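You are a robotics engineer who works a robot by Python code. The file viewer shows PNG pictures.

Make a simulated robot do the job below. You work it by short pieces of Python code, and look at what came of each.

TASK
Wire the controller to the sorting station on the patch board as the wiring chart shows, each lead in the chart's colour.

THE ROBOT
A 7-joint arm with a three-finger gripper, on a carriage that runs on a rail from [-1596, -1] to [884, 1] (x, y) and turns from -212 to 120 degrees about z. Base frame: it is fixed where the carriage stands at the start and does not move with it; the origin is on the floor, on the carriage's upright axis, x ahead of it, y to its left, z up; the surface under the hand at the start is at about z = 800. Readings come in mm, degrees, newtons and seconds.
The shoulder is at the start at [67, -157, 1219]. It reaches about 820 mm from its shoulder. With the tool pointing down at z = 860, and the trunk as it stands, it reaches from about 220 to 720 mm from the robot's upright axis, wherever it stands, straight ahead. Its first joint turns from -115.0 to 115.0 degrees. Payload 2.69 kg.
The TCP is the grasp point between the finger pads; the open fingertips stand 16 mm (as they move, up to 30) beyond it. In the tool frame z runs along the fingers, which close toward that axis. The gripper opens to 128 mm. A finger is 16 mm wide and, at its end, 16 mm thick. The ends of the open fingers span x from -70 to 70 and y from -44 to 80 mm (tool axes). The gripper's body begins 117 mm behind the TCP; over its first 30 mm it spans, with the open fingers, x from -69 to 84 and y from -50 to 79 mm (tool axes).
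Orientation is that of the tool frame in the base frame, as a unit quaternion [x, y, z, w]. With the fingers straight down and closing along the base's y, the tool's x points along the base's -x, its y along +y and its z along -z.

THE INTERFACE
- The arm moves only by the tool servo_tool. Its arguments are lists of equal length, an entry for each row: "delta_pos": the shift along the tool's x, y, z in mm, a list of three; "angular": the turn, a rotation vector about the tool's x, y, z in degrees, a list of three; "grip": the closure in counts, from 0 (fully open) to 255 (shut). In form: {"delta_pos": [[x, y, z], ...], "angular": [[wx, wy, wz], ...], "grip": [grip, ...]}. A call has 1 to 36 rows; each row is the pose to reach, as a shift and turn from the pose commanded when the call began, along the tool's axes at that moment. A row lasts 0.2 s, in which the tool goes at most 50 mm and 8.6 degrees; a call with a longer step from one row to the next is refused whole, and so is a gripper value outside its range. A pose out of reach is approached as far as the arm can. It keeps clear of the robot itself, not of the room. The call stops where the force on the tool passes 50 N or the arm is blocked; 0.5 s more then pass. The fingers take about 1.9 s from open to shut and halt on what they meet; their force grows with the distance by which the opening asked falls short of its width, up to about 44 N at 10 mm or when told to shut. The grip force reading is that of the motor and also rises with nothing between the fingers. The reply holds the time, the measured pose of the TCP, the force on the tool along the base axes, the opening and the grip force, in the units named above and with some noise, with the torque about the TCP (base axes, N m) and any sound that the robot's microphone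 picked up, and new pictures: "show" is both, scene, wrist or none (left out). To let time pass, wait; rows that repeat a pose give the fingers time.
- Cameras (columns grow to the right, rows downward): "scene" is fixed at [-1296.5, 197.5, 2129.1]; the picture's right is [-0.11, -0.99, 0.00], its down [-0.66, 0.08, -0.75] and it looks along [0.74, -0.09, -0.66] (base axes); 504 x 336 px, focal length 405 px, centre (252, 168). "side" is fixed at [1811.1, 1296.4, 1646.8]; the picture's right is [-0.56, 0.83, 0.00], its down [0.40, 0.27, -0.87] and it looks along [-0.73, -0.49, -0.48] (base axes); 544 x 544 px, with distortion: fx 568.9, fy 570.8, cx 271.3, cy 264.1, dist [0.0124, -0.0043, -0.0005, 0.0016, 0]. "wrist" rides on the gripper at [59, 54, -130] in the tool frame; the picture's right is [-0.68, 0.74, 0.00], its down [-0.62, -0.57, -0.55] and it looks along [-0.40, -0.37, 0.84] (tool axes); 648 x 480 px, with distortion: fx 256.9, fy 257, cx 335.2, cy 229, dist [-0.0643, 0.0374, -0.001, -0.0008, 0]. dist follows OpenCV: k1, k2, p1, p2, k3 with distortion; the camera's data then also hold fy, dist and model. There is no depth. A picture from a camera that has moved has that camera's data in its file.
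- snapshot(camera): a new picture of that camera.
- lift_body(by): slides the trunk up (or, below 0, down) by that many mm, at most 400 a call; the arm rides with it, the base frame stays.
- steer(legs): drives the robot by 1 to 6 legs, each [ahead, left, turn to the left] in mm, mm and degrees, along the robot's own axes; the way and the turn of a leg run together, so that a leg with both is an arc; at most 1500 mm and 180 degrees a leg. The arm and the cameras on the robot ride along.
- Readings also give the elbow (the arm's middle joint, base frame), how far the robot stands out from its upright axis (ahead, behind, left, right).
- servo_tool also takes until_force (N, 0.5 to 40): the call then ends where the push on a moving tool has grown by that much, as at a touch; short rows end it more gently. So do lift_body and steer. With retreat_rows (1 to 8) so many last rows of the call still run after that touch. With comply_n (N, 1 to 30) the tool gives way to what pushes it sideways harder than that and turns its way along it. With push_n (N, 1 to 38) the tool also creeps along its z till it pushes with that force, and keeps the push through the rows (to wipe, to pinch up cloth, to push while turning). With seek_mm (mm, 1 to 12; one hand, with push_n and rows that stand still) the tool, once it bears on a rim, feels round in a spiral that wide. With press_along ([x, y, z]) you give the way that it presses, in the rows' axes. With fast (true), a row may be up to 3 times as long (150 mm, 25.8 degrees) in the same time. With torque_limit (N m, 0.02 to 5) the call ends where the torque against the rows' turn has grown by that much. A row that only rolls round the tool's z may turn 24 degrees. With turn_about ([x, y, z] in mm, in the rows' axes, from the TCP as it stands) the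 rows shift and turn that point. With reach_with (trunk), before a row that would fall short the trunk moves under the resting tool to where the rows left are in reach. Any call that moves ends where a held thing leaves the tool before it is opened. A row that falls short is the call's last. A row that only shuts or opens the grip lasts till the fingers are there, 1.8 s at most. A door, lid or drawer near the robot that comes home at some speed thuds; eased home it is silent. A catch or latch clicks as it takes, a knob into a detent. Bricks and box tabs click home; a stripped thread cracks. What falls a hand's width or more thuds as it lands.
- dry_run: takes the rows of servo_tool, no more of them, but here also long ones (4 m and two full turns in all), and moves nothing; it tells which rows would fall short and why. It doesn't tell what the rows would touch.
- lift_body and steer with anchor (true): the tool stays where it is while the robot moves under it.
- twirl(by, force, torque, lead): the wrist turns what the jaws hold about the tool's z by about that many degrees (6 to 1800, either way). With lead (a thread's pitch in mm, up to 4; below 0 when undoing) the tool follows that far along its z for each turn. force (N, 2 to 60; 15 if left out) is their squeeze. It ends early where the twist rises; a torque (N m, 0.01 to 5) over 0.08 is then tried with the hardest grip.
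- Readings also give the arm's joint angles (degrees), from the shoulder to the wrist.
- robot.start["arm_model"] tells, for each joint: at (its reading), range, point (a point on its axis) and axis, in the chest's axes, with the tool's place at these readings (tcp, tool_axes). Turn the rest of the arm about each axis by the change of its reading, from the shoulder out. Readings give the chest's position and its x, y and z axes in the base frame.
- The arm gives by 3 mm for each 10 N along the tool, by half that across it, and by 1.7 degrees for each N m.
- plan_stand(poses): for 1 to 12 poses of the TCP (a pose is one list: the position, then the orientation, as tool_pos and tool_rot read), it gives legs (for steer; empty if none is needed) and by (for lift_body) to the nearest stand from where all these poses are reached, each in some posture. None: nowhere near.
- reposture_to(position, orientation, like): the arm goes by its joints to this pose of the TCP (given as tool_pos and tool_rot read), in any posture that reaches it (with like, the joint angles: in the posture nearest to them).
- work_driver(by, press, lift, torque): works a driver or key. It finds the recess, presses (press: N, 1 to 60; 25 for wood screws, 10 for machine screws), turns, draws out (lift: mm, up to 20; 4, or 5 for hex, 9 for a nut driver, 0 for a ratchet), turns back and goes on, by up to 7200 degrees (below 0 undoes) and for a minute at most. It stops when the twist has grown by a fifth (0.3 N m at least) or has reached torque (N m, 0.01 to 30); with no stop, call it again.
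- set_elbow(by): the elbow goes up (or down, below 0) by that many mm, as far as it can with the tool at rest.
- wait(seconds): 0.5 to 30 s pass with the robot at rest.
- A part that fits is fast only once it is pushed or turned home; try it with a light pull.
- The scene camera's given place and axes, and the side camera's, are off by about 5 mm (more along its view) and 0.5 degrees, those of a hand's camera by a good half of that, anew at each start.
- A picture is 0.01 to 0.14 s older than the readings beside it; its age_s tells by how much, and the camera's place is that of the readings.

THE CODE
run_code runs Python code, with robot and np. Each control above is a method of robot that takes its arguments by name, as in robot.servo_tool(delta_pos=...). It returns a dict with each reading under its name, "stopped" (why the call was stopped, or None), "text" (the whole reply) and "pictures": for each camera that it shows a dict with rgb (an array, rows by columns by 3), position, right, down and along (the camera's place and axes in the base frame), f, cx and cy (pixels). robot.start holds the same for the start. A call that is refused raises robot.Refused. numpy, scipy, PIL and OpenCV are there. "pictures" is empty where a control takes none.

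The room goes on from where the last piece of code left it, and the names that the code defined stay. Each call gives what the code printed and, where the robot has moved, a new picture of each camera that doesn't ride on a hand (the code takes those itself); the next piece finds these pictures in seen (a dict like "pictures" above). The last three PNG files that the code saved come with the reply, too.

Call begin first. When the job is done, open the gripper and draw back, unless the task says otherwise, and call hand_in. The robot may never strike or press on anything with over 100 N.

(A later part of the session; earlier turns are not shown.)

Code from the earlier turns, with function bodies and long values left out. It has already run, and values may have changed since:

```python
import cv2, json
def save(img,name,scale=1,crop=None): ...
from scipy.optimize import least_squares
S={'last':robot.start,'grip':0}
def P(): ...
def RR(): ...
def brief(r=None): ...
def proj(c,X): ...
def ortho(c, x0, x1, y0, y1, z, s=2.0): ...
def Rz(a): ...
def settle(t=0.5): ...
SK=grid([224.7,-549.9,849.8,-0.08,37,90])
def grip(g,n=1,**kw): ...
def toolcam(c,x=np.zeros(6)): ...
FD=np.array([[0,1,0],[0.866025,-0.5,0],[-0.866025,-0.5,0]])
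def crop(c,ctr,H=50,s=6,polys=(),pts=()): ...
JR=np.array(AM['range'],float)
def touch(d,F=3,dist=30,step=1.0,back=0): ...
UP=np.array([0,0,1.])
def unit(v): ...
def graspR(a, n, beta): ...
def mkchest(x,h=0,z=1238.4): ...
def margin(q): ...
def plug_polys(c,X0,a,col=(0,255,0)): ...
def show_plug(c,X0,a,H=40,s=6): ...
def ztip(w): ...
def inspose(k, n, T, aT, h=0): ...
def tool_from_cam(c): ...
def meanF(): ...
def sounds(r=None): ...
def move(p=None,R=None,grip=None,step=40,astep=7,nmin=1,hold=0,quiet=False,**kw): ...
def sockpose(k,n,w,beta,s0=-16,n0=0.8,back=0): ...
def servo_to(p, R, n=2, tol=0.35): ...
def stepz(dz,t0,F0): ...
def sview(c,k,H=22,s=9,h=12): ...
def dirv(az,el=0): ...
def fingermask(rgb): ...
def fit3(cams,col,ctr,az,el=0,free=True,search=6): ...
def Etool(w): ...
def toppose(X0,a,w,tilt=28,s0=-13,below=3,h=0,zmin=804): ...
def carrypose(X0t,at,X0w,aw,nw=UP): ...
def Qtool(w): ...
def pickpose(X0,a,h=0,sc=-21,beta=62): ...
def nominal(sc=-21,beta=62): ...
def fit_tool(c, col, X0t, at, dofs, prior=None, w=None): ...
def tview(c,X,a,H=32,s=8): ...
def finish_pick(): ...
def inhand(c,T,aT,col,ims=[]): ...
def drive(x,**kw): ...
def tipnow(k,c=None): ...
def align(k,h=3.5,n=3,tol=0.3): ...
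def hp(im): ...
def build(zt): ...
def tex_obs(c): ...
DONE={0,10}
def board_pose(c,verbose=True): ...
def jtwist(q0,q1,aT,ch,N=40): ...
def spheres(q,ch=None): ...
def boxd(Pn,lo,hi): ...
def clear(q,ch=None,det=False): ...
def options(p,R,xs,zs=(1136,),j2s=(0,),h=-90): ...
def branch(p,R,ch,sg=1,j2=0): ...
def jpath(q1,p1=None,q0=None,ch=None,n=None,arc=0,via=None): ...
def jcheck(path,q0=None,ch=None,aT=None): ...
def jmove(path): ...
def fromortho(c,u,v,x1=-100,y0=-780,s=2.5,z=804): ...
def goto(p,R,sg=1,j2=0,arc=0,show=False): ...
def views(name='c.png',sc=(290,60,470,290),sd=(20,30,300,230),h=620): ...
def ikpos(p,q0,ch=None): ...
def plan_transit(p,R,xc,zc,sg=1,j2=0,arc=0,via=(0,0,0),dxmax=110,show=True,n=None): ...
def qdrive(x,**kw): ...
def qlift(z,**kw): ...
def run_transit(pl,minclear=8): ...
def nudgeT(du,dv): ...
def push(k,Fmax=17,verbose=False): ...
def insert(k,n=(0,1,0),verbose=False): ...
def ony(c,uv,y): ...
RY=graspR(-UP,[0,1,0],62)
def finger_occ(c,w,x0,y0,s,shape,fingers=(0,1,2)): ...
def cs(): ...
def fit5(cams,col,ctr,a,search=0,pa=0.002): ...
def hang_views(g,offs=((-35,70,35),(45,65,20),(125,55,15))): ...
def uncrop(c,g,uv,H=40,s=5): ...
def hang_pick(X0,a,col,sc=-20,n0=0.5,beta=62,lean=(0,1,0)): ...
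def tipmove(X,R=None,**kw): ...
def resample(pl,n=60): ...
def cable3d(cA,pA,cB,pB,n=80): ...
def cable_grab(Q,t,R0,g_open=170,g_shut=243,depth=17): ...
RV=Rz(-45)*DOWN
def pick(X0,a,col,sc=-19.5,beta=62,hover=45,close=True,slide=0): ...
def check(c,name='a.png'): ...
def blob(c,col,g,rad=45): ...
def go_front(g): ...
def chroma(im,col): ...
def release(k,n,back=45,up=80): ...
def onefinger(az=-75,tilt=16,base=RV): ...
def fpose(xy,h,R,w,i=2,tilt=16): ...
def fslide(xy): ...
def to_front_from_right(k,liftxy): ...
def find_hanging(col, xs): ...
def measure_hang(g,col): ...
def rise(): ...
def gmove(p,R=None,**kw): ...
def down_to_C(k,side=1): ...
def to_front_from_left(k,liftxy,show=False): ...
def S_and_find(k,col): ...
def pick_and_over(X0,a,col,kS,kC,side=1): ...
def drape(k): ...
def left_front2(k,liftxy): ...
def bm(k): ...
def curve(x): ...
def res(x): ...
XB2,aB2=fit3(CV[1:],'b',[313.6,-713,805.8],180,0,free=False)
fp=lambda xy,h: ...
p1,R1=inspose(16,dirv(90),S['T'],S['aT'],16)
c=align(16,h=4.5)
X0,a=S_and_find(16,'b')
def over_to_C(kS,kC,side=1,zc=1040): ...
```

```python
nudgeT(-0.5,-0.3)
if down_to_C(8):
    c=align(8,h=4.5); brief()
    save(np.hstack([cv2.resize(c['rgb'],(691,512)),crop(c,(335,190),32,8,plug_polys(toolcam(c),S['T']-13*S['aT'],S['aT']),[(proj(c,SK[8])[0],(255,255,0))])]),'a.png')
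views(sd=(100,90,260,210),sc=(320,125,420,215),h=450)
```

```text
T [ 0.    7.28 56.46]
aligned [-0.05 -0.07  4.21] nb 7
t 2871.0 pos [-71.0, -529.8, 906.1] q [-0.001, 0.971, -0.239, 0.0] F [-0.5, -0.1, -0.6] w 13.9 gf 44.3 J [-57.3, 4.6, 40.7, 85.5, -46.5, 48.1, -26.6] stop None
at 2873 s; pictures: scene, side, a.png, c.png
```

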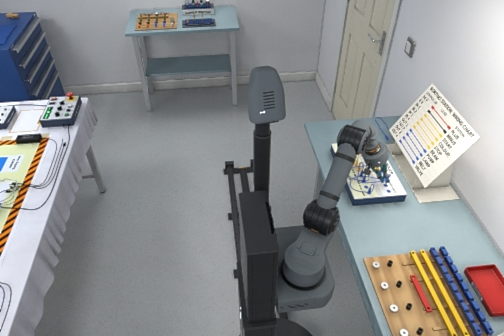

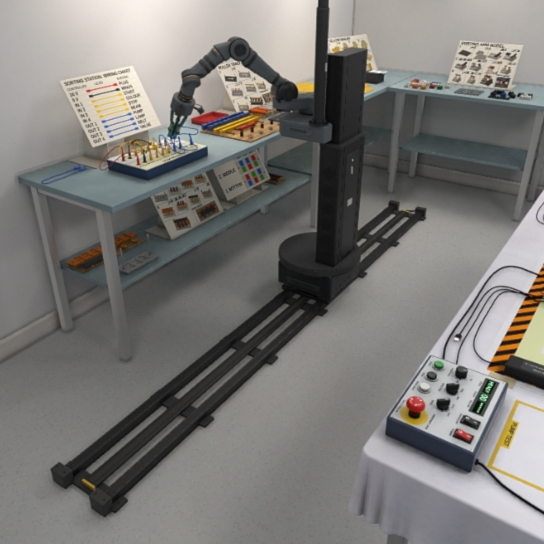

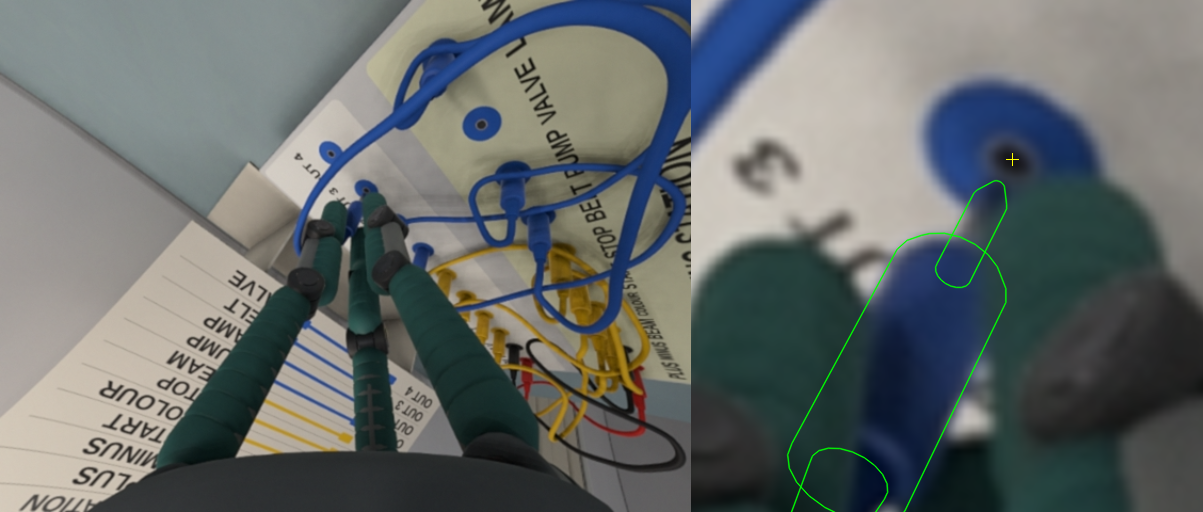

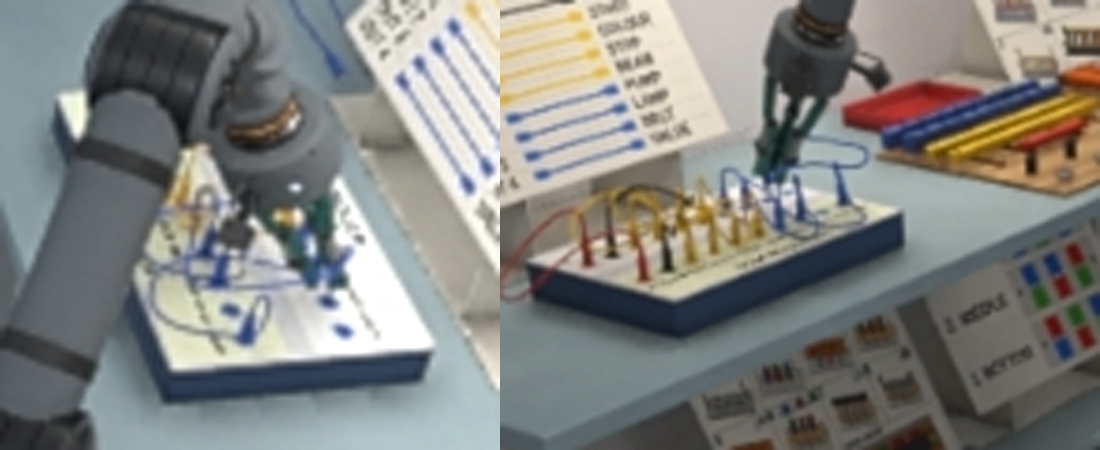

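```python
print(insert(8)); brief()
if S.get('rel') and 8 in DONE:
    c=cs(); save(c['rgb'],'b.png'); views('c.png',sd=(100,90,260,210),sc=(320,125,420,215),h=450)
```

```text
aligned [ 0.37 -0.4   3.57] nb 7
[ 0.1 -0.6 -9.4] F[-0.8  0.6 10.8] 
[  0.2  -0.7 -12.8] F[-1.1 -0.2  9.6] ['heard: snap']
[  0.2  -0.7 -13.9] F[-0.9  0.5 10.5] 
[  0.2  -0.8 -13.9] F[-1.5  0.3 15.5] 
[  0.2  -0.9 -13.9] F[-1.5  0.4 18.9] 
result stop snap True w 14.0
rest [ 0.07 -0.72  3.86]
('stop', True)
t 2937.9 pos [-71.2, -484.4, 967.9] q [-0.001, 0.971, -0.239, 0.001] F [0.5, -0.8, -0.4] w 22.8 gf 0.1 J [-59.2, 2.0, 30.6, 88.6, -46.4, 57.6, -30.1] stop None
at 2938 s; pictures: scene, side, a.png, b.png, c.png
```

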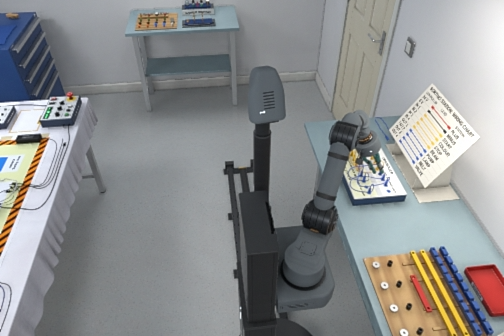

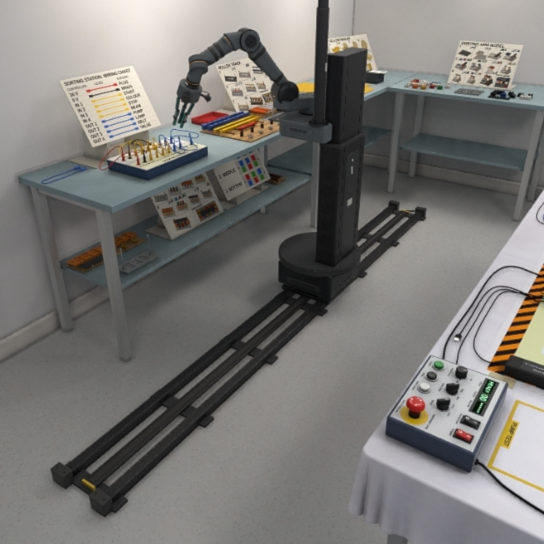

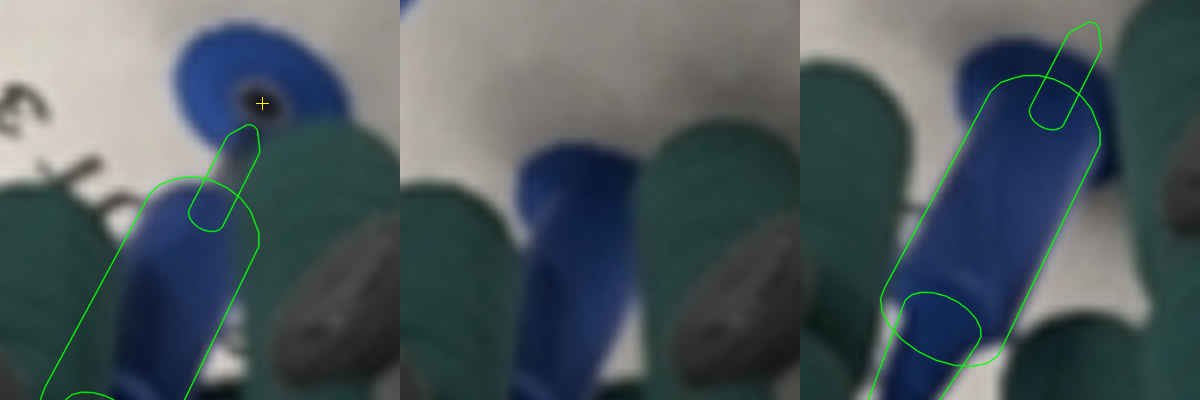

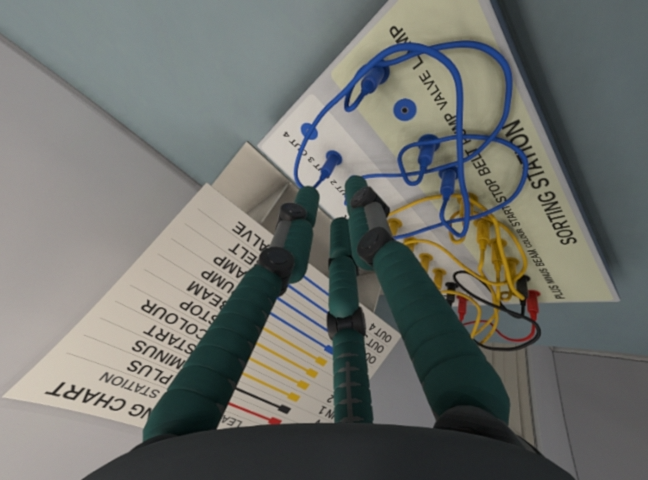

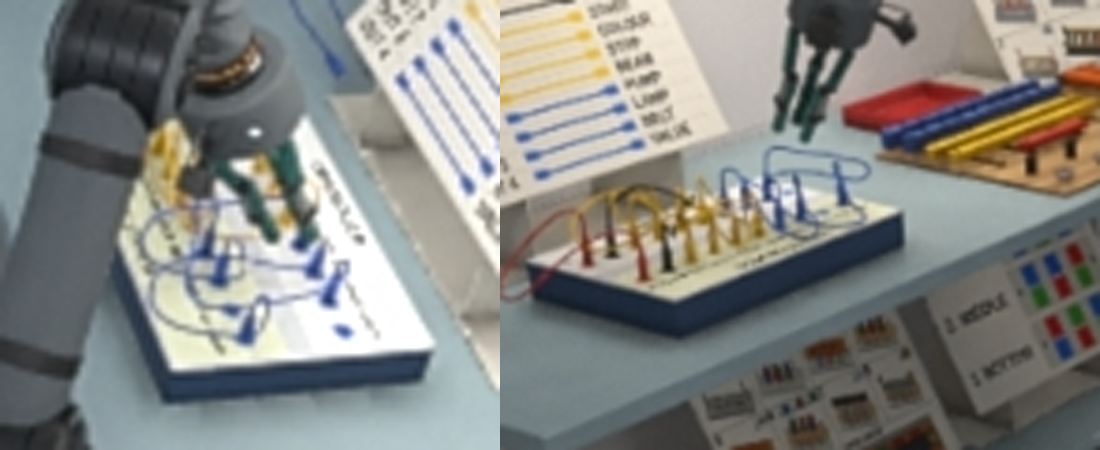

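```python
LC=[board_pose(cs())]
r=move(S['cp']+[0,15,70],step=12,until_force=3); settle(); LC.append(board_pose(cs()))
for p in ([30,-430,1030],[-20,-360,1010],[-130,-400,1020]):
    move(p,RY,until_force=4); settle(); LC.append(board_pose(cs()))
ims=[crop(k,proj(k,[-65,-485,885])[0],100,2.8,[],[(proj(k,SK[j]+[0,0,h])[0],(255,255,0)) for h in (0,20,40,60) for j in (9,18)]) for k in LC]
save(np.vstack([np.hstack(ims[:3]),np.hstack(ims[3:]+[ims[0]*0])]),'a.png')
```

```text
board 1 21 corr [-0.12  1.38 -0.5   0.02 -0.06  0.01] rms 0.05
board 1 20 corr [-0.89  0.37  0.08 -0.03 -0.05  0.06] rms 0.05
board 2 30 corr [-1.05  1.38 -0.5   0.16 -0.03  0.  ] rms 0.05
board 1 17 corr [-0.16 -0.05 -0.67  0.08 -0.08 -0.03] rms 0.04
board 1 9 corr [ 0.84  0.    0.1  -0.02 -0.03  0.  ] rms 0.03
at 2960 s; pictures: scene, side, a.png
```

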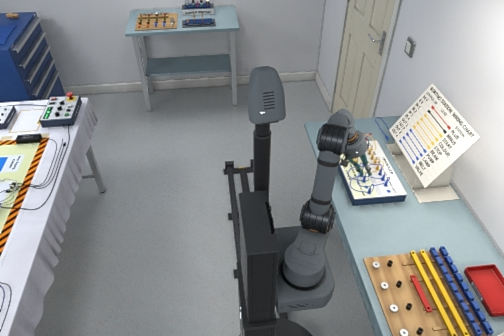

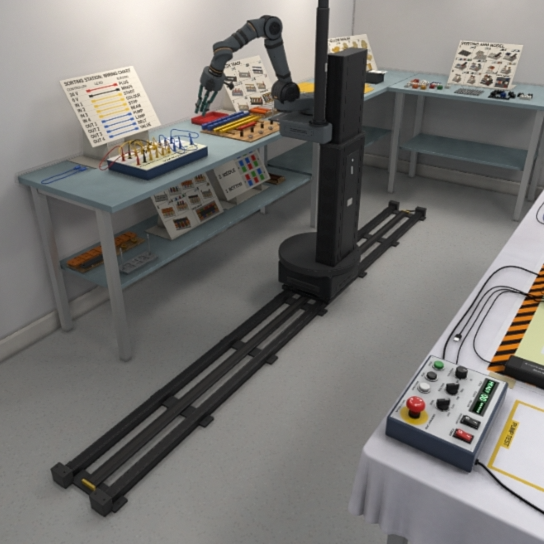

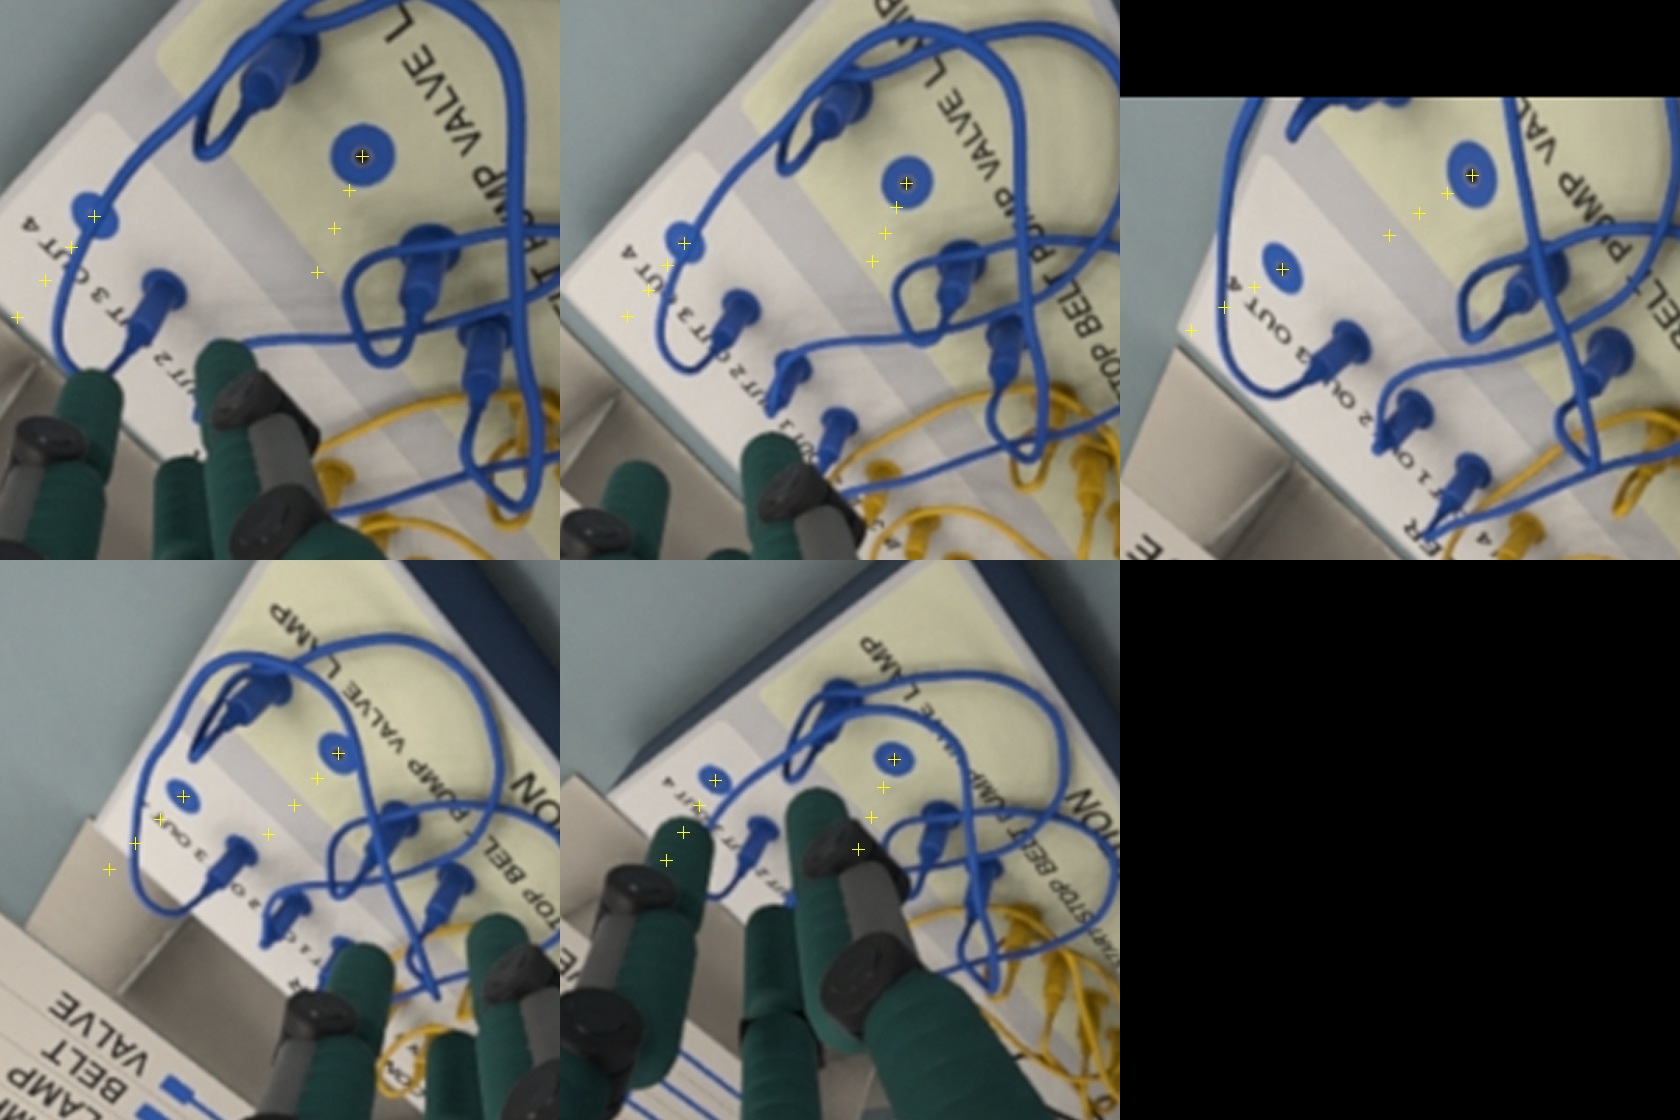

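```python
from scipy.interpolate import CubicSpline
PT=[[(60,335),(75,260),(100,205),(150,145),(210,90),(260,35),(500,40),(515,120),(514,220),(520,320),(537,430),(535,490)],
[(662,330),(672,275),(700,215),(745,160),(810,97),(860,50),(920,29),(975,45),(1012,95),(1022,180),(1026,270),(1036,360),(1043,420)],
[(1225,330),(1225,240),(1235,150),(1250,105),(1510,110),(1525,200),(1550,290),(1580,390),(1593,450)],
[(137,870),(138,810),(155,755),(185,700),(215,665),(255,658),(310,675),(348,720),(365,780),(385,860),(415,945)],
[(720,815),(770,765),(815,730),(870,708),(925,722),(960,765),(970,830),(980,900),(993,960)]]
ORG=[(0,0),(560,0),(1120,0),(0,560),(560,560)]
UVs=[(np.array(pp)-o)/2.8+np.round(proj(k,[-65,-485,885])[0]-100) for k,pp,o in zip(LC,PT,ORG)]
C0=np.array([[-78,-548,925],[-100,-520,920],[-112,-480,905],[-112,-440,900],[-85,-415,900],[-45,-420,910],[-10,-435,925],[12,-450,930.]])
def cv_(x): return CubicSpline(np.arange(8),x.reshape(8,3))(np.linspace(-0.2,7.2,500))
def res(x):
    C=cv_(x); o=[]
    for k,uv in zip(LC,UVs):
        q=proj(k,C)
        for u in uv:
            d=np.linalg.norm(q-u,axis=1); i=min(max(d.argmin(),1),498); t=unit(q[i+1]-q[i-1]); o.append(t[0]*(u-q[i])[1]-t[1]*(u-q[i])[0])
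    return np.r_[o,(x-C0.ravel())*0.03]
s=least_squares(res,C0.ravel(),loss='soft_l1'); LOOP=cv_(s.x); print(np.round(LOOP[::25]),np.abs(s.fun[:-24]).mean())
print(robot.start['arm_model'].keys() if hasattr(robot.start['arm_model'],'keys') else '')
```

```text
[[ -65. -576.  923.]
 [ -91. -549.  912.]
 [-107. -525.  906.]
 [-115. -504.  904.]
 [-118. -485.  904.]
 [-119. -469.  905.]
 [-119. -455.  906.]
 [-120. -443.  905.]
 [-119. -431.  902.]
 [-115. -421.  900.]
 [-105. -412.  897.]
 [ -93. -406.  896.]
 [ -80. -407.  897.]
 [ -67. -412.  900.]
 [ -54. -419.  905.]
 [ -39. -425.  911.]
 [ -25. -429.  916.]
 [ -11. -434.  921.]
 [   2. -439.  923.]
 [  12. -446.  921.]] 0.37833606643973233
dict_keys(['at', 'range', 'point', 'axis', 'slides', 'tcp', 'tool_axes'])
at 2960 s; pictures: none, as the robot has not moved
```

```python
print(JR)
p,R=pickpose(XB2,aB2,0,-19.5)
for o in options(p,R,(450,500,550,600,650,700,750),zs=(1000,1050),j2s=(-40,-20,0,20,40)):
    if o[2][5]>0: print(o)
print([branch(p,R,mkchest(x,-90,1000),1,0) for x in (500,600,700)])
```

```text
[[-112.  112.]
 [-135.  135.]
 [ -18.  155.]
 [   2.  147.]
 [-164.  164.]
 [-164.  164.]
 [-172.  172.]]
[[-8, 0, 72, 52, -92, 96, -176], [1, 0, 70, 56, -93, 86, -173], [10, 0, 73, 49, -93, 79, -177]]
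at 2960 s; pictures: none, as the robot has not moved
```

```python
p,R=pickpose(XB2,aB2,0,-19.5)
for beta in (62,58):
    p,R=pickpose(XB2,aB2,0,-19.5,beta)
    best=[]
    for x in (500,550,600,650,700):
        for z in (965,1000,1050):
            for j2 in (-40,-20,0,20,40):
                ch=mkchest(x,-90,z); q=branch(p,R,ch,1,j2)
                if q: best.append((round(margin(np.array(q))),x,z,q,round(clear(q,ch))))
    best.sort(key=lambda o:-o[0]); print(beta); [print(o) for o in best[:8]]
```

```text
62
(10, 650, 965, [37, -40, 80, 24, -95, 103, 162], 36)
(10, 650, 965, [-26, 40, 80, 24, -89, 83, 162], 35)
(9, 550, 965, [28, -40, 78, 28, -97, 112, 163], 37)
(7, 550, 965, [-34, 40, 78, 29, -92, 92, 165], 33)
(7, 550, 1000, [28, -40, 84, 25, -96, 111, 165], 29)
(7, 600, 965, [32, -40, 77, 30, -95, 106, 165], 37)
(6, 600, 965, [-30, 40, 77, 30, -90, 86, 166], 36)
(4, 550, 1000, [-34, 40, 92, 6, -92, 96, 155], 34)
58
(16, 650, 965, [38, -40, 81, 18, -91, 105, 155], 38)
(16, 650, 965, [-25, 40, 81, 18, -84, 85, 154], 39)
(10, 550, 965, [29, -40, 76, 29, -92, 111, 162], 38)
(10, 600, 965, [33, -40, 76, 29, -91, 105, 162], 39)
(10, 600, 965, [-29, 40, 76, 29, -86, 86, 162], 40)
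(6, 550, 1000, [29, -40, 80, 28, -91, 108, 166], 41)
(6, 600, 1000, [-29, 40, 80, 29, -86, 84, 166], 37)
(5, 600, 1000, [33, -40, 80, 28, -90, 103, 167], 41)
at 2960 s; pictures: none, as the robot has not moved
```

```python
for y,az in ((-700,185),(-690,180),(-690,190),(-680,185),(-680,195),(-665,180)):
    a_=dirv(az); X_=np.array([318,y,805.8])+13*a_; p,R=pickpose(X_,a_,0,-19.5); p2=p+[30,0,75]
    print(y,az,[(x,z,branch(p,R,mkchest(x,-90,z),1,0),branch(p2,R,mkchest(x,-90,z),1,0)) for x,z in ((580,1070),)])
R=onefinger(-120,10,Rz(-45)*RV); w=128.2
for xy in ([350,-732],[340,-690]):
    p=fpose(xy,0,R,w,i=2,tilt=10); print(p,[np.round(p+R.apply(FD[i]*(w/2+8)+[0,0,ztip(w)-2.5])) for i in range(3)])
    for o in options(p,R,(250,350,450,550),zs=(1000,1070)):
        if o[2][5]>0: print(o,clear(o[2],mkchest(o[0],-90,o[1]),True))
```

```text
-700 185 [(580, 1070, [-1, 0, 74, 67, -96, 78, -155], [-4, 0, 62, 73, -94, 83, -163])]
-690 180 [(580, 1070, [-1, 0, 77, 60, -93, 84, -161], [-4, 0, 65, 66, -92, 89, -167])]
-690 190 [(580, 1070, [-1, 0, 68, 82, -103, 72, -144], [-4, 0, 57, 87, -98, 76, -152])]
-680 185 [(580, 1070, [-1, 0, 70, 76, -98, 76, -149], [-4, 0, 59, 81, -95, 81, -157])]
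-680 195 [(580, 1070, [0, 0, 65, 94, -112, 69, -133], [-3, 0, 52, 98, -105, 71, -143])]
-665 180 [(580, 1070, [-1, 0, 72, 73, -95, 81, -152], [-4, 0, 60, 78, -93, 86, -160])]
[ 384.33 -672.54  829.27] [array([ 457., -671.,  822.]), array([ 349., -609.,  822.]), array([ 350., -732.,  803.])]
(250, 1000, [-10, 0, 63, 35, -29, 110, -26], 52) {'table': np.float64(77.71557234129693), 'wood': np.float64(647.3917983082581), 'board': np.float64(119.91560457486727), 'chart': np.float64(51.80843540787292), 'stand': np.float64(126.96123021961489), 'wall': np.float64(92.59694438379734)}
(250, 1070, [-10, 0, 66, 45, -21, 92, -20], 53) {'table': np.float64(79.97692432926283), 'wood': np.float64(665.417846568961), 'board': np.float64(120.26595411807429), 'chart': np.float64(52.633764478658875), 'stand': np.float64(127.08077970145385), 'wall': np.float64(93.2948894302117)}
(350, 1000, [-1, 0, 58, 44, -27, 104, -32], 50) {'table': np.float64(84.09698391123584), 'wood': np.float64(720.2272302367562), 'board': np.float64(122.0273982195753), 'chart': np.float64(50.01842001673015), 'stand': np.float64(126.23385328870444), 'wall': np.float64(92.68778501763336)}
(350, 1070, [-1, 0, 63, 52, -20, 88, -27], 48) {'table': np.float64(78.62757076686569), 'wood': np.float64(736.610943904394), 'board': np.float64(118.69627005494931), 'chart': np.float64(48.48358123814421), 'stand': np.float64(124.28861420711485), 'wall': np.float64(92.22805510976832)}
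(450, 1000, [8, 0, 61, 39, -31, 109, -43], 46) {'table': np.float64(78.82815114109906), 'wood': np.float64(736.7239942306101), 'board': np.float64(115.56468772027668), 'chart': np.float64(45.81527807129606), 'stand': np.float64(120.99370073110836), 'wall': np.float64(92.62809174148651)}
(450, 1070, [8, 0, 65, 47, -24, 92, -36], 45) {'table': np.float64(80.49988968937373), 'wood': np.float64(735.2885837739074), 'board': np.float64(114.73318635885633), 'chart': np.float64(45.166945648963164), 'stand': np.float64(119.90621252096471), 'wall': np.float64(92.09555222918311)}
[ 374.33 -630.54  829.27] [array([ 447., -629.,  822.]), array([ 339., -567.,  822.]), array([ 340., -690.,  803.])]
(250, 1000, [-9, 0, 48, 66, -19, 88, -19], 48) {'table': np.float64(79.38804564717304), 'wood': np.float64(644.7132985344504), 'board': np.float64(96.33378845373346), 'chart': np.float64(48.24825472500264), 'stand': np.float64(113.38517182057385), 'wall': np.float64(133.54508420001628)}
(250, 1070, [-9, 0, 54, 71, -14, 74, -15], 47) {'table': np.float64(81.21565791048647), 'wood': np.float64(662.8059646039367), 'board': np.float64(95.65257901810746), 'chart': np.float64(47.474036272855145), 'stand': np.float64(112.86538414535428), 'wall': np.float64(133.6310194725836)}
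(350, 1000, [0, 0, 46, 70, -20, 87, -27], 51) {'table': np.float64(79.82913197849882), 'wood': np.float64(717.5585845419206), 'board': np.float64(98.69017678724782), 'chart': np.float64(51.28319898904883), 'stand': np.float64(116.2765625301162), 'wall': np.float64(134.16875159152573)}
(350, 1070, [0, 0, 52, 75, -14, 73, -23], 53) {'table': np.float64(83.12685700596421), 'wood': np.float64(730.0501457742611), 'board': np.float64(101.50676901924689), 'chart': np.float64(52.88667477139809), 'stand': np.float64(118.21109325180578), 'wall': np.float64(134.83196031669024)}
(450, 1000, [9, 0, 48, 66, -23, 90, -37], 53) {'table': np.float64(79.33239558937294), 'wood': np.float64(730.8032402337651), 'board': np.float64(100.30736947617797), 'chart': np.float64(52.73146205610533), 'stand': np.float64(118.04979696553443), 'wall': np.float64(133.55230657564334)}
(450, 1070, [9, 0, 54, 71, -17, 76, -33], 54) {'table': np.float64(81.50033382024185), 'wood': np.float64(732.0912373017323), 'board': np.float64(102.69269112893659), 'chart': np.float64(53.92282192681773), 'stand': np.float64(119.56527990436157), 'wall': np.float64(133.6370037805691)}
(550, 1000, [18, 0, 54, 52, -29, 100, -49], 52) {'table': np.float64(85.42287113425357), 'wood': np.float64(729.38621517672), 'board': np.float64(100.71475757545284), 'chart': np.float64(51.88196957907621), 'stand': np.float64(117.80205871172569), 'wall': np.float64(134.8357128054721)}
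(550, 1070, [18, 0, 60, 59, -22, 85, -43], 53) {'table': np.float64(77.37488356199663), 'wood': np.float64(730.0882971368501), 'board': np.float64(99.7129219830612), 'chart': np.float64(52.66650432980883), 'stand': np.float64(117.37417324439309), 'wall': np.float64(134.42109543503204)}
at 2960 s; pictures: none, as the robot has not moved
```

```python
move([-100,-400,1060],RY)
R=onefinger(-135,10,Rz(-60)*RV); w=128.2
fp=lambda xy,h: fpose(xy,h,R,w,i=2,tilt=10)
pl=plan_transit(np.array([420,-520,1040.]),R,330,1070,dxmax=180,show=False); print(pl['worst'],pl['lo']); run_transit(pl)
grip(0)
move(fp([365,-700],130),R); r=move(fp([352,-732],40),R,step=20,until_force=3); settle(); c=cs()
tp,tR=tool_from_cam(c)
for i in range(3): print(i,tp+tR.apply(FD[i]*(w/2+8)+[0,0,ztip(w)-2.5]))
Fp=tp+tR.apply(FD[2]*(w/2+8)+[0,0,ztip(w)-2.5])
save(np.hstack([cv2.resize(c['rgb'],(810,600)),crop(c,proj(c,[345,-728,805])[0],60,5,plug_polys(c,XB2,aB2),[(proj(c,Fp-UP*h)[0],(255,255,0)) for h in (0,20,40)])]),'a.png'); brief()
```

```text
219.79265736388226 985.0761353614562
0 [ 471.85 -700.05  862.64]
1 [ 383.61 -611.68  862.3 ]
2 [ 352.4  -731.15  843.64]
t 2985.7 pos [399.6, -682.3, 868.8] q [0.791, 0.606, 0.086, -0.011] F [-0.1, -0.5, 0.3] w 127.4 gf 0.1 J [-4.2, 1.7, 60.6, 46.5, -21.3, 95.5, -13.0] stop None
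at 2986 s; pictures: scene, side, a.png
```

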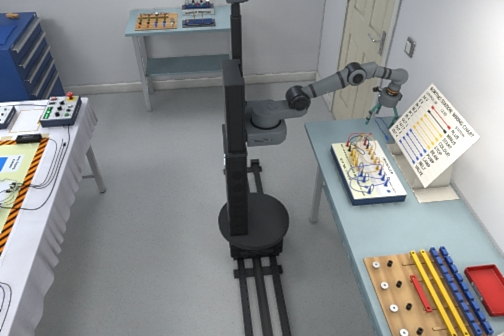

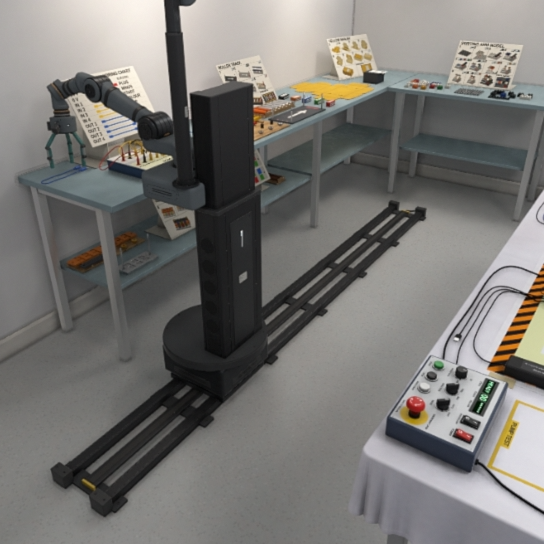

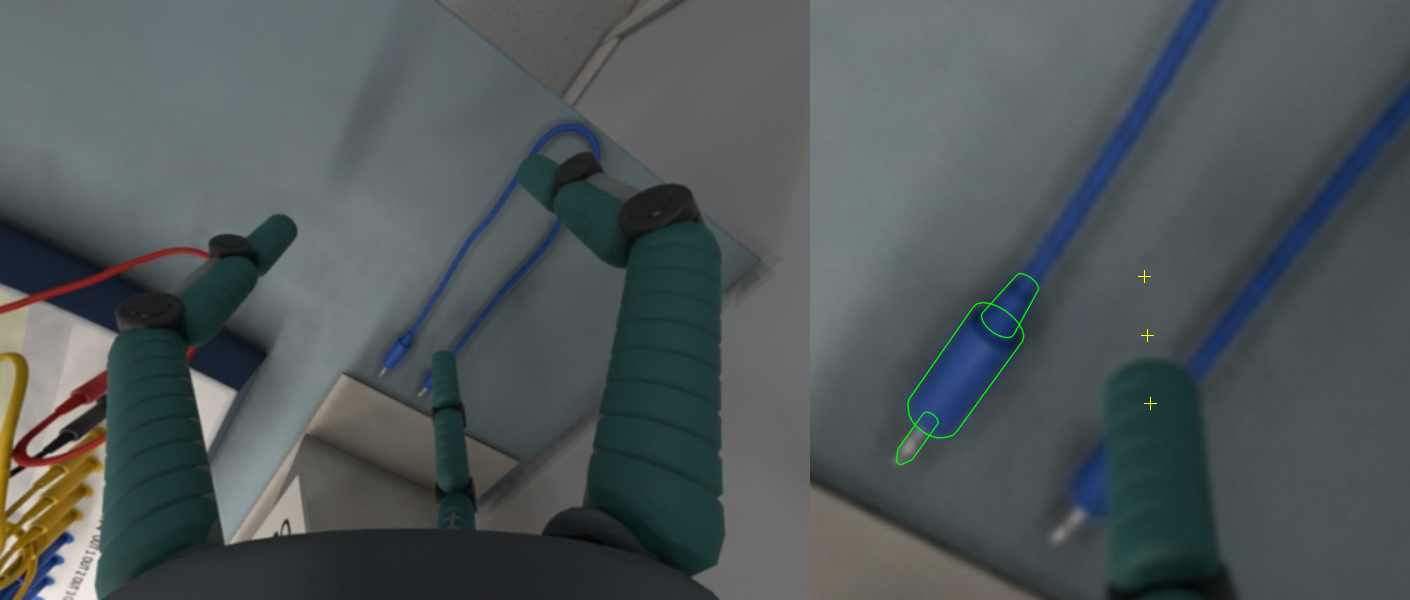

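```python
move(fp([352,-732],6),step=10,until_force=3); r=touch(-UP,3,9,1.0); print('touch',bool(r['stopped']),P()-fp([352,-732],0))
move(S['cp']+UP*1.8); z=S['cp'][2]
ims=[]
for xy in ([352,-705],[354,-682]):
    p=fp(xy,0); p[2]=z; r=move(p,step=5,until_force=4); settle(); c=cs(); ims.append(ortho(c,260,530,-800,-620,805,2.0))
    if r.get('bad'): break
p=fp([356,-692],0); p[2]=z; move(p,step=5,until_force=4)
move(S['cp']+[10,0,50],step=12,until_force=3); move([410,-630,950],RV); settle(); cv=cs()
ims.append(ortho(cv,260,530,-800,-620,805,2.0))
save(np.hstack(ims),'a.png'); brief()
```

```text
touch True [ 0.15 -0.55 -0.17]
t 3002.3 pos [408.5, -629.6, 950.6] q [0.383, 0.924, 0.004, 0.0] F [0.4, 0.3, 0.5] w 127.4 gf 0.0 J [-2.5, -7.1, 34.6, 77.5, -22.8, 80.8, -58.5] stop None
at 3002 s; pictures: scene, side, a.png
```

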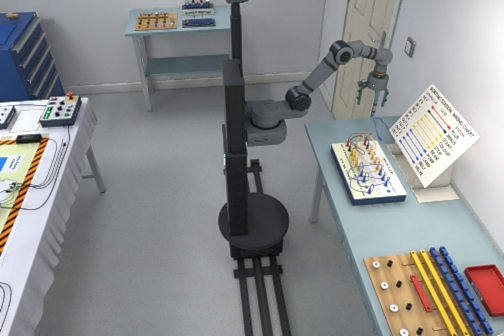

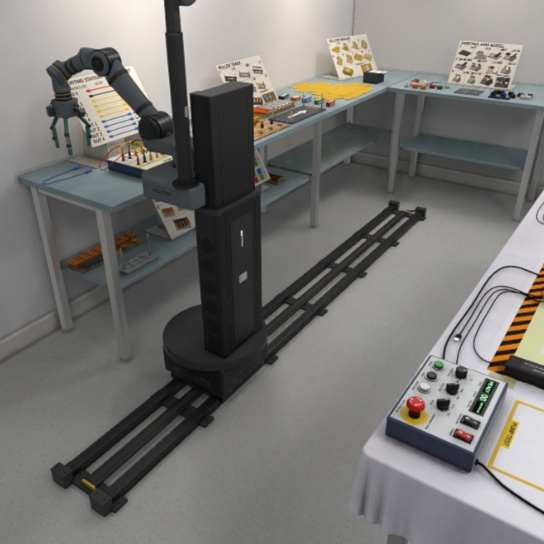

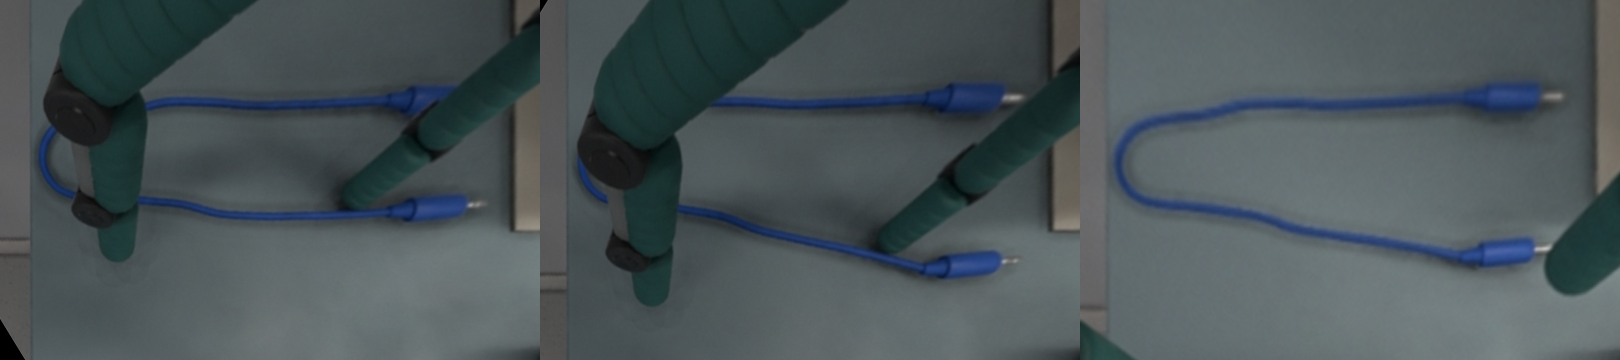

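```python
move([385,-620,945],RV); settle(); cv2_=cs()
X0,a=fit3([cv,cv2_],'b',[316.5,-674,805.8],187,0,free=False,search=3)
save(np.hstack([show_plug(cv,X0,a),show_plug(cv2_,X0,a)]),'a.png')
p,R=pickpose(X0,a,0,-19.5); print(p,p-R.apply([0,0,280]))
for o in options(p,R,(450,520,580,640),zs=(1070,1000),j2s=(0,)):
    if o[2][5]>0: print(o)
grip(210); move([420,-600,970])
p,R=pickpose(X0,a,45,-19.5); p1=p+[25,5,20]
pl=plan_transit(p1,R,580,1070,show=True,n=4); print(pl['worst'],pl['lo'])
```

```text
fit ctr [ 317.63 -673.23  805.8   186.53    0.  ] score 0.34
[ 342.84 -670.34  825.89] [ 588.46 -642.21  957.34]
(450, 1070, [-13, 0, 71, 75, -92, 84, -150], 33)
(450, 1000, [-13, 0, 60, 81, -92, 87, -157], 32)
(520, 1070, [-7, 0, 69, 81, -97, 78, -146], 32)
(520, 1000, [-7, 0, 58, 85, -95, 80, -153], 33)
(580, 1070, [-1, 0, 68, 82, -101, 74, -144], 37)
(580, 1000, [-1, 0, 57, 87, -98, 76, -151], 35)
(640, 1070, [5, 0, 69, 81, -104, 71, -144], 32)
(640, 1000, [5, 0, 58, 86, -101, 72, -151], 31)
393 1069 [ -6.  -6.  33.  85. -41.  80. -80.] [ 406. -617.  950.] a [-0.17  0.45 -0.88] z [-0.3  -0.01 -0.95] clear 161 tipz 896 tw -21
455 1069 [  -7.   -4.   40.   85.  -60.   79. -103.] [ 393. -633.  930.] a [-0.64  0.42 -0.64] z [-0.57 -0.01 -0.82] clear 156 tipz 885 tw -43
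518 1070 [  -6.   -2.   49.   87.  -79.   78. -127.] [ 381. -649.  911.] a [-0.93  0.22 -0.28] z [-0.77 -0.04 -0.64] clear 133 tipz 879 tw -69
580 1070 [  -3.    0.   57.   88.  -98.   77. -150.] [ 368. -665.  891.] a [-0.99 -0.11 -0.01] z [-0.88 -0.1  -0.47] clear 99 tipz 871 tw -99
98.83632893052004 870.8638092722963
at 3006 s; pictures: scene, side, a.png
```

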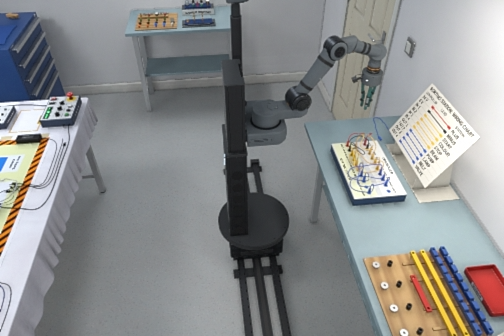

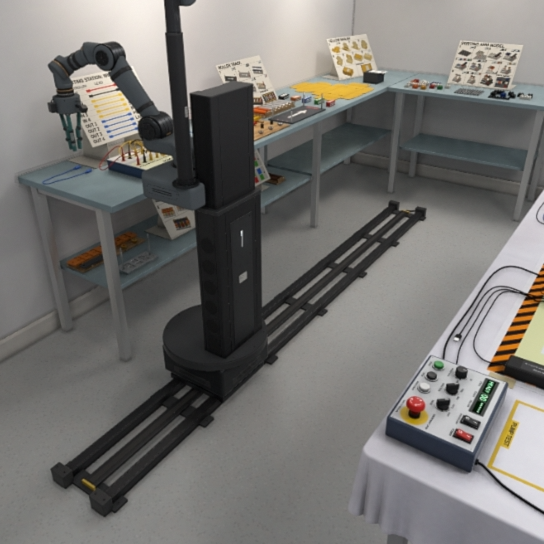

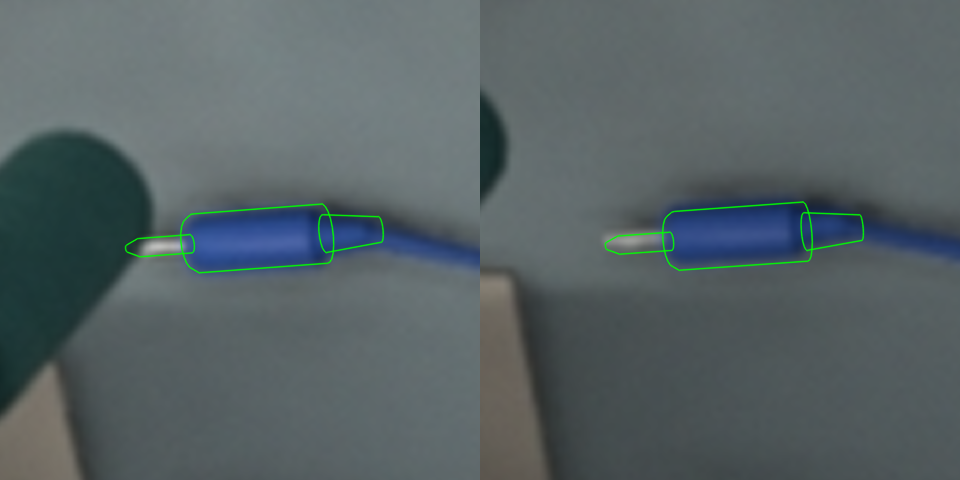

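```python
run_transit(pl)
X0=X0+a*0.7
c=pick(X0,a,'b',slide=25); brief()
```

```text
touch at [-0.14  1.12  1.91] True
along, side, yaw/2 [-0.83  1.47 -1.02] 8.1
grip 14.0 14.0
in hand: along, n, pitch/2 [ 1.03 -0.4  -0.09] 13.2
T [ 0.    5.56 55.45] beta 61.81552649901394
t 3031.5 pos [341.7, -670.8, 845.2] q [0.64, -0.571, -0.342, 0.385] F [0.4, 0.1, -0.3] w 14.0 gf 43.4 J [2.1, -3.9, 65.0, 83.8, -99.5, 75.2, -146.0] stop None
at 3032 s; pictures: scene, side, a.png
```

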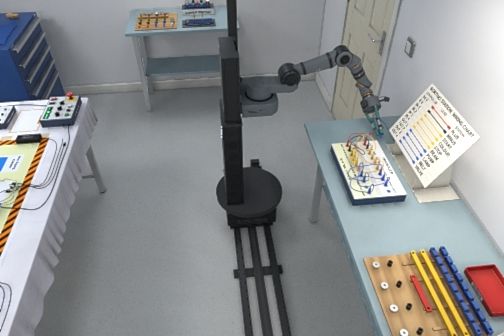

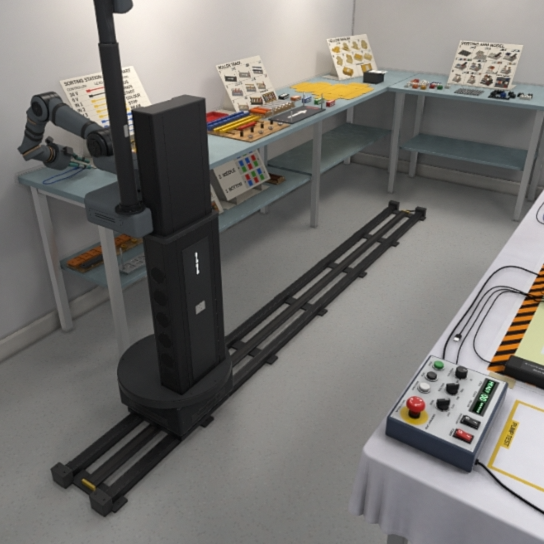

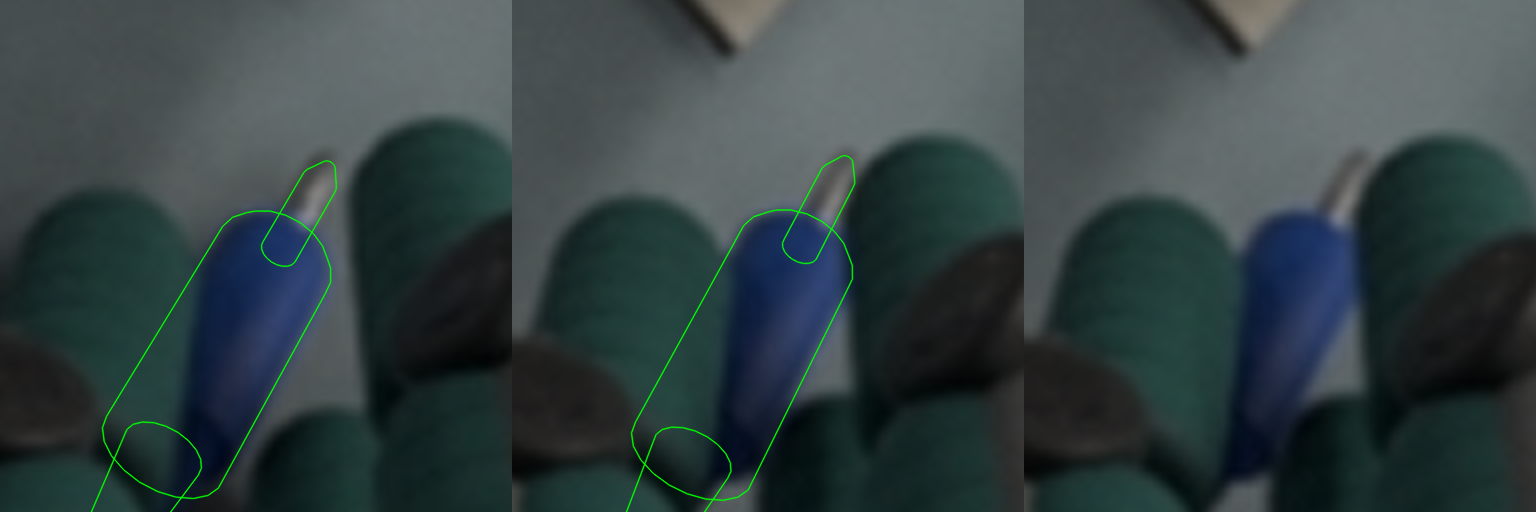

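```python
gmove(S['cp']+[45,15,55],step=15); qlift(1366); settle(1)
k=18; xs=SK[k][0]
pl=plan_transit(np.array([430,-560,1310.]),S['cR'],480,1366,show=True,arc=30); run_transit(pl); settle(1)
R=graspR([-1,0,0],UP,62)
pl=plan_transit(np.array([xs+190,-245,1290.]),R,xs-10,1366,dxmax=140,via=(60,60,0),show=True); print(pl['worst'],pl['lo']); run_transit(pl); settle(1)
qlift(1100); settle(1); views('b.png',sd=(60,60,300,300),sc=(230,80,430,240),h=420)
gmove([xs+125,-360,1025],step=20)
p1,R1=inspose(k,dirv(90),S['T'],S['aT'],75); p1=p1+[0,65,0]
pl=plan_transit(p1,R1,xs-480,1070,arc=30,via=(40,0,0),show=False); print(pl['worst'],pl['lo'],pl['tw']); run_transit(pl); brief()
c=board_pose(cs()); check(c); views(sd=(80,70,280,240),sc=(290,105,420,235),h=450)
```

```text
529 1365 [ -12.   -2.   37.  104.  -92.   86. -154.] [ 408. -608. 1284.] a [-0.99 -0.11  0.01] z [-0.88 -0.12 -0.47] clear 129 tipz 1177 tw 2
480 1366 [ -23.    0.   30.  109.  -88.   94. -157.] [ 430. -560. 1310.] a [-0.99 -0.12  0.  ] z [-0.88 -0.1  -0.47] clear 180 tipz 1264 tw 0
369 1364 [ -38.   -2.   25.  124.  -82.   98. -154.] [ 407. -459. 1306.] a [-0.97 -0.22  0.04] z [-0.89 -0.14 -0.44] clear 226 tipz 1285 tw -6
256 1365 [ -54.   -1.   26.  130.  -76.  102. -150.] [ 364. -376. 1302.] a [-0.94 -0.31  0.1 ] z [-0.9  -0.21 -0.38] clear 325 tipz 1285 tw -9
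144 1365 [ -65.   -1.   29.  128.  -69.  106. -147.] [ 301. -313. 1298.] a [-0.94 -0.32  0.12] z [-0.9  -0.24 -0.36] clear 414 tipz 1283 tw -7
31 1366 [ -70.   -0.   29.  123.  -63.  109. -143.] [ 220. -270. 1294.] a [-0.97 -0.22  0.06] z [-0.89 -0.17 -0.42] clear 456 tipz 1276 tw -3
-81 1366 [ -68.    0.   29.  118.  -57.  113. -139.] [ 119. -245. 1290.] a [-1. -0.  0.] z [-0.88  0.   -0.47] clear 465 tipz 1269 tw 0
225.58338079687485 1268.881931620023
175.58371121134635 924.8112052452952 96
t 3102.5 pos [-71.9, -373.5, 977.0] q [0.0, 0.97, -0.244, 0.002] F [0.8, 0.8, -0.4] w 14.0 gf 44.2 J [-71.5, 3.2, 22.4, 101.6, -50.5, 58.7, -16.1] stop None
board 0 13 corr [-0.48  1.45  0.85  0.02  0.01  0.01] rms 0.04
at 3105 s; pictures: scene, side, b.png, a.png, c.png
```

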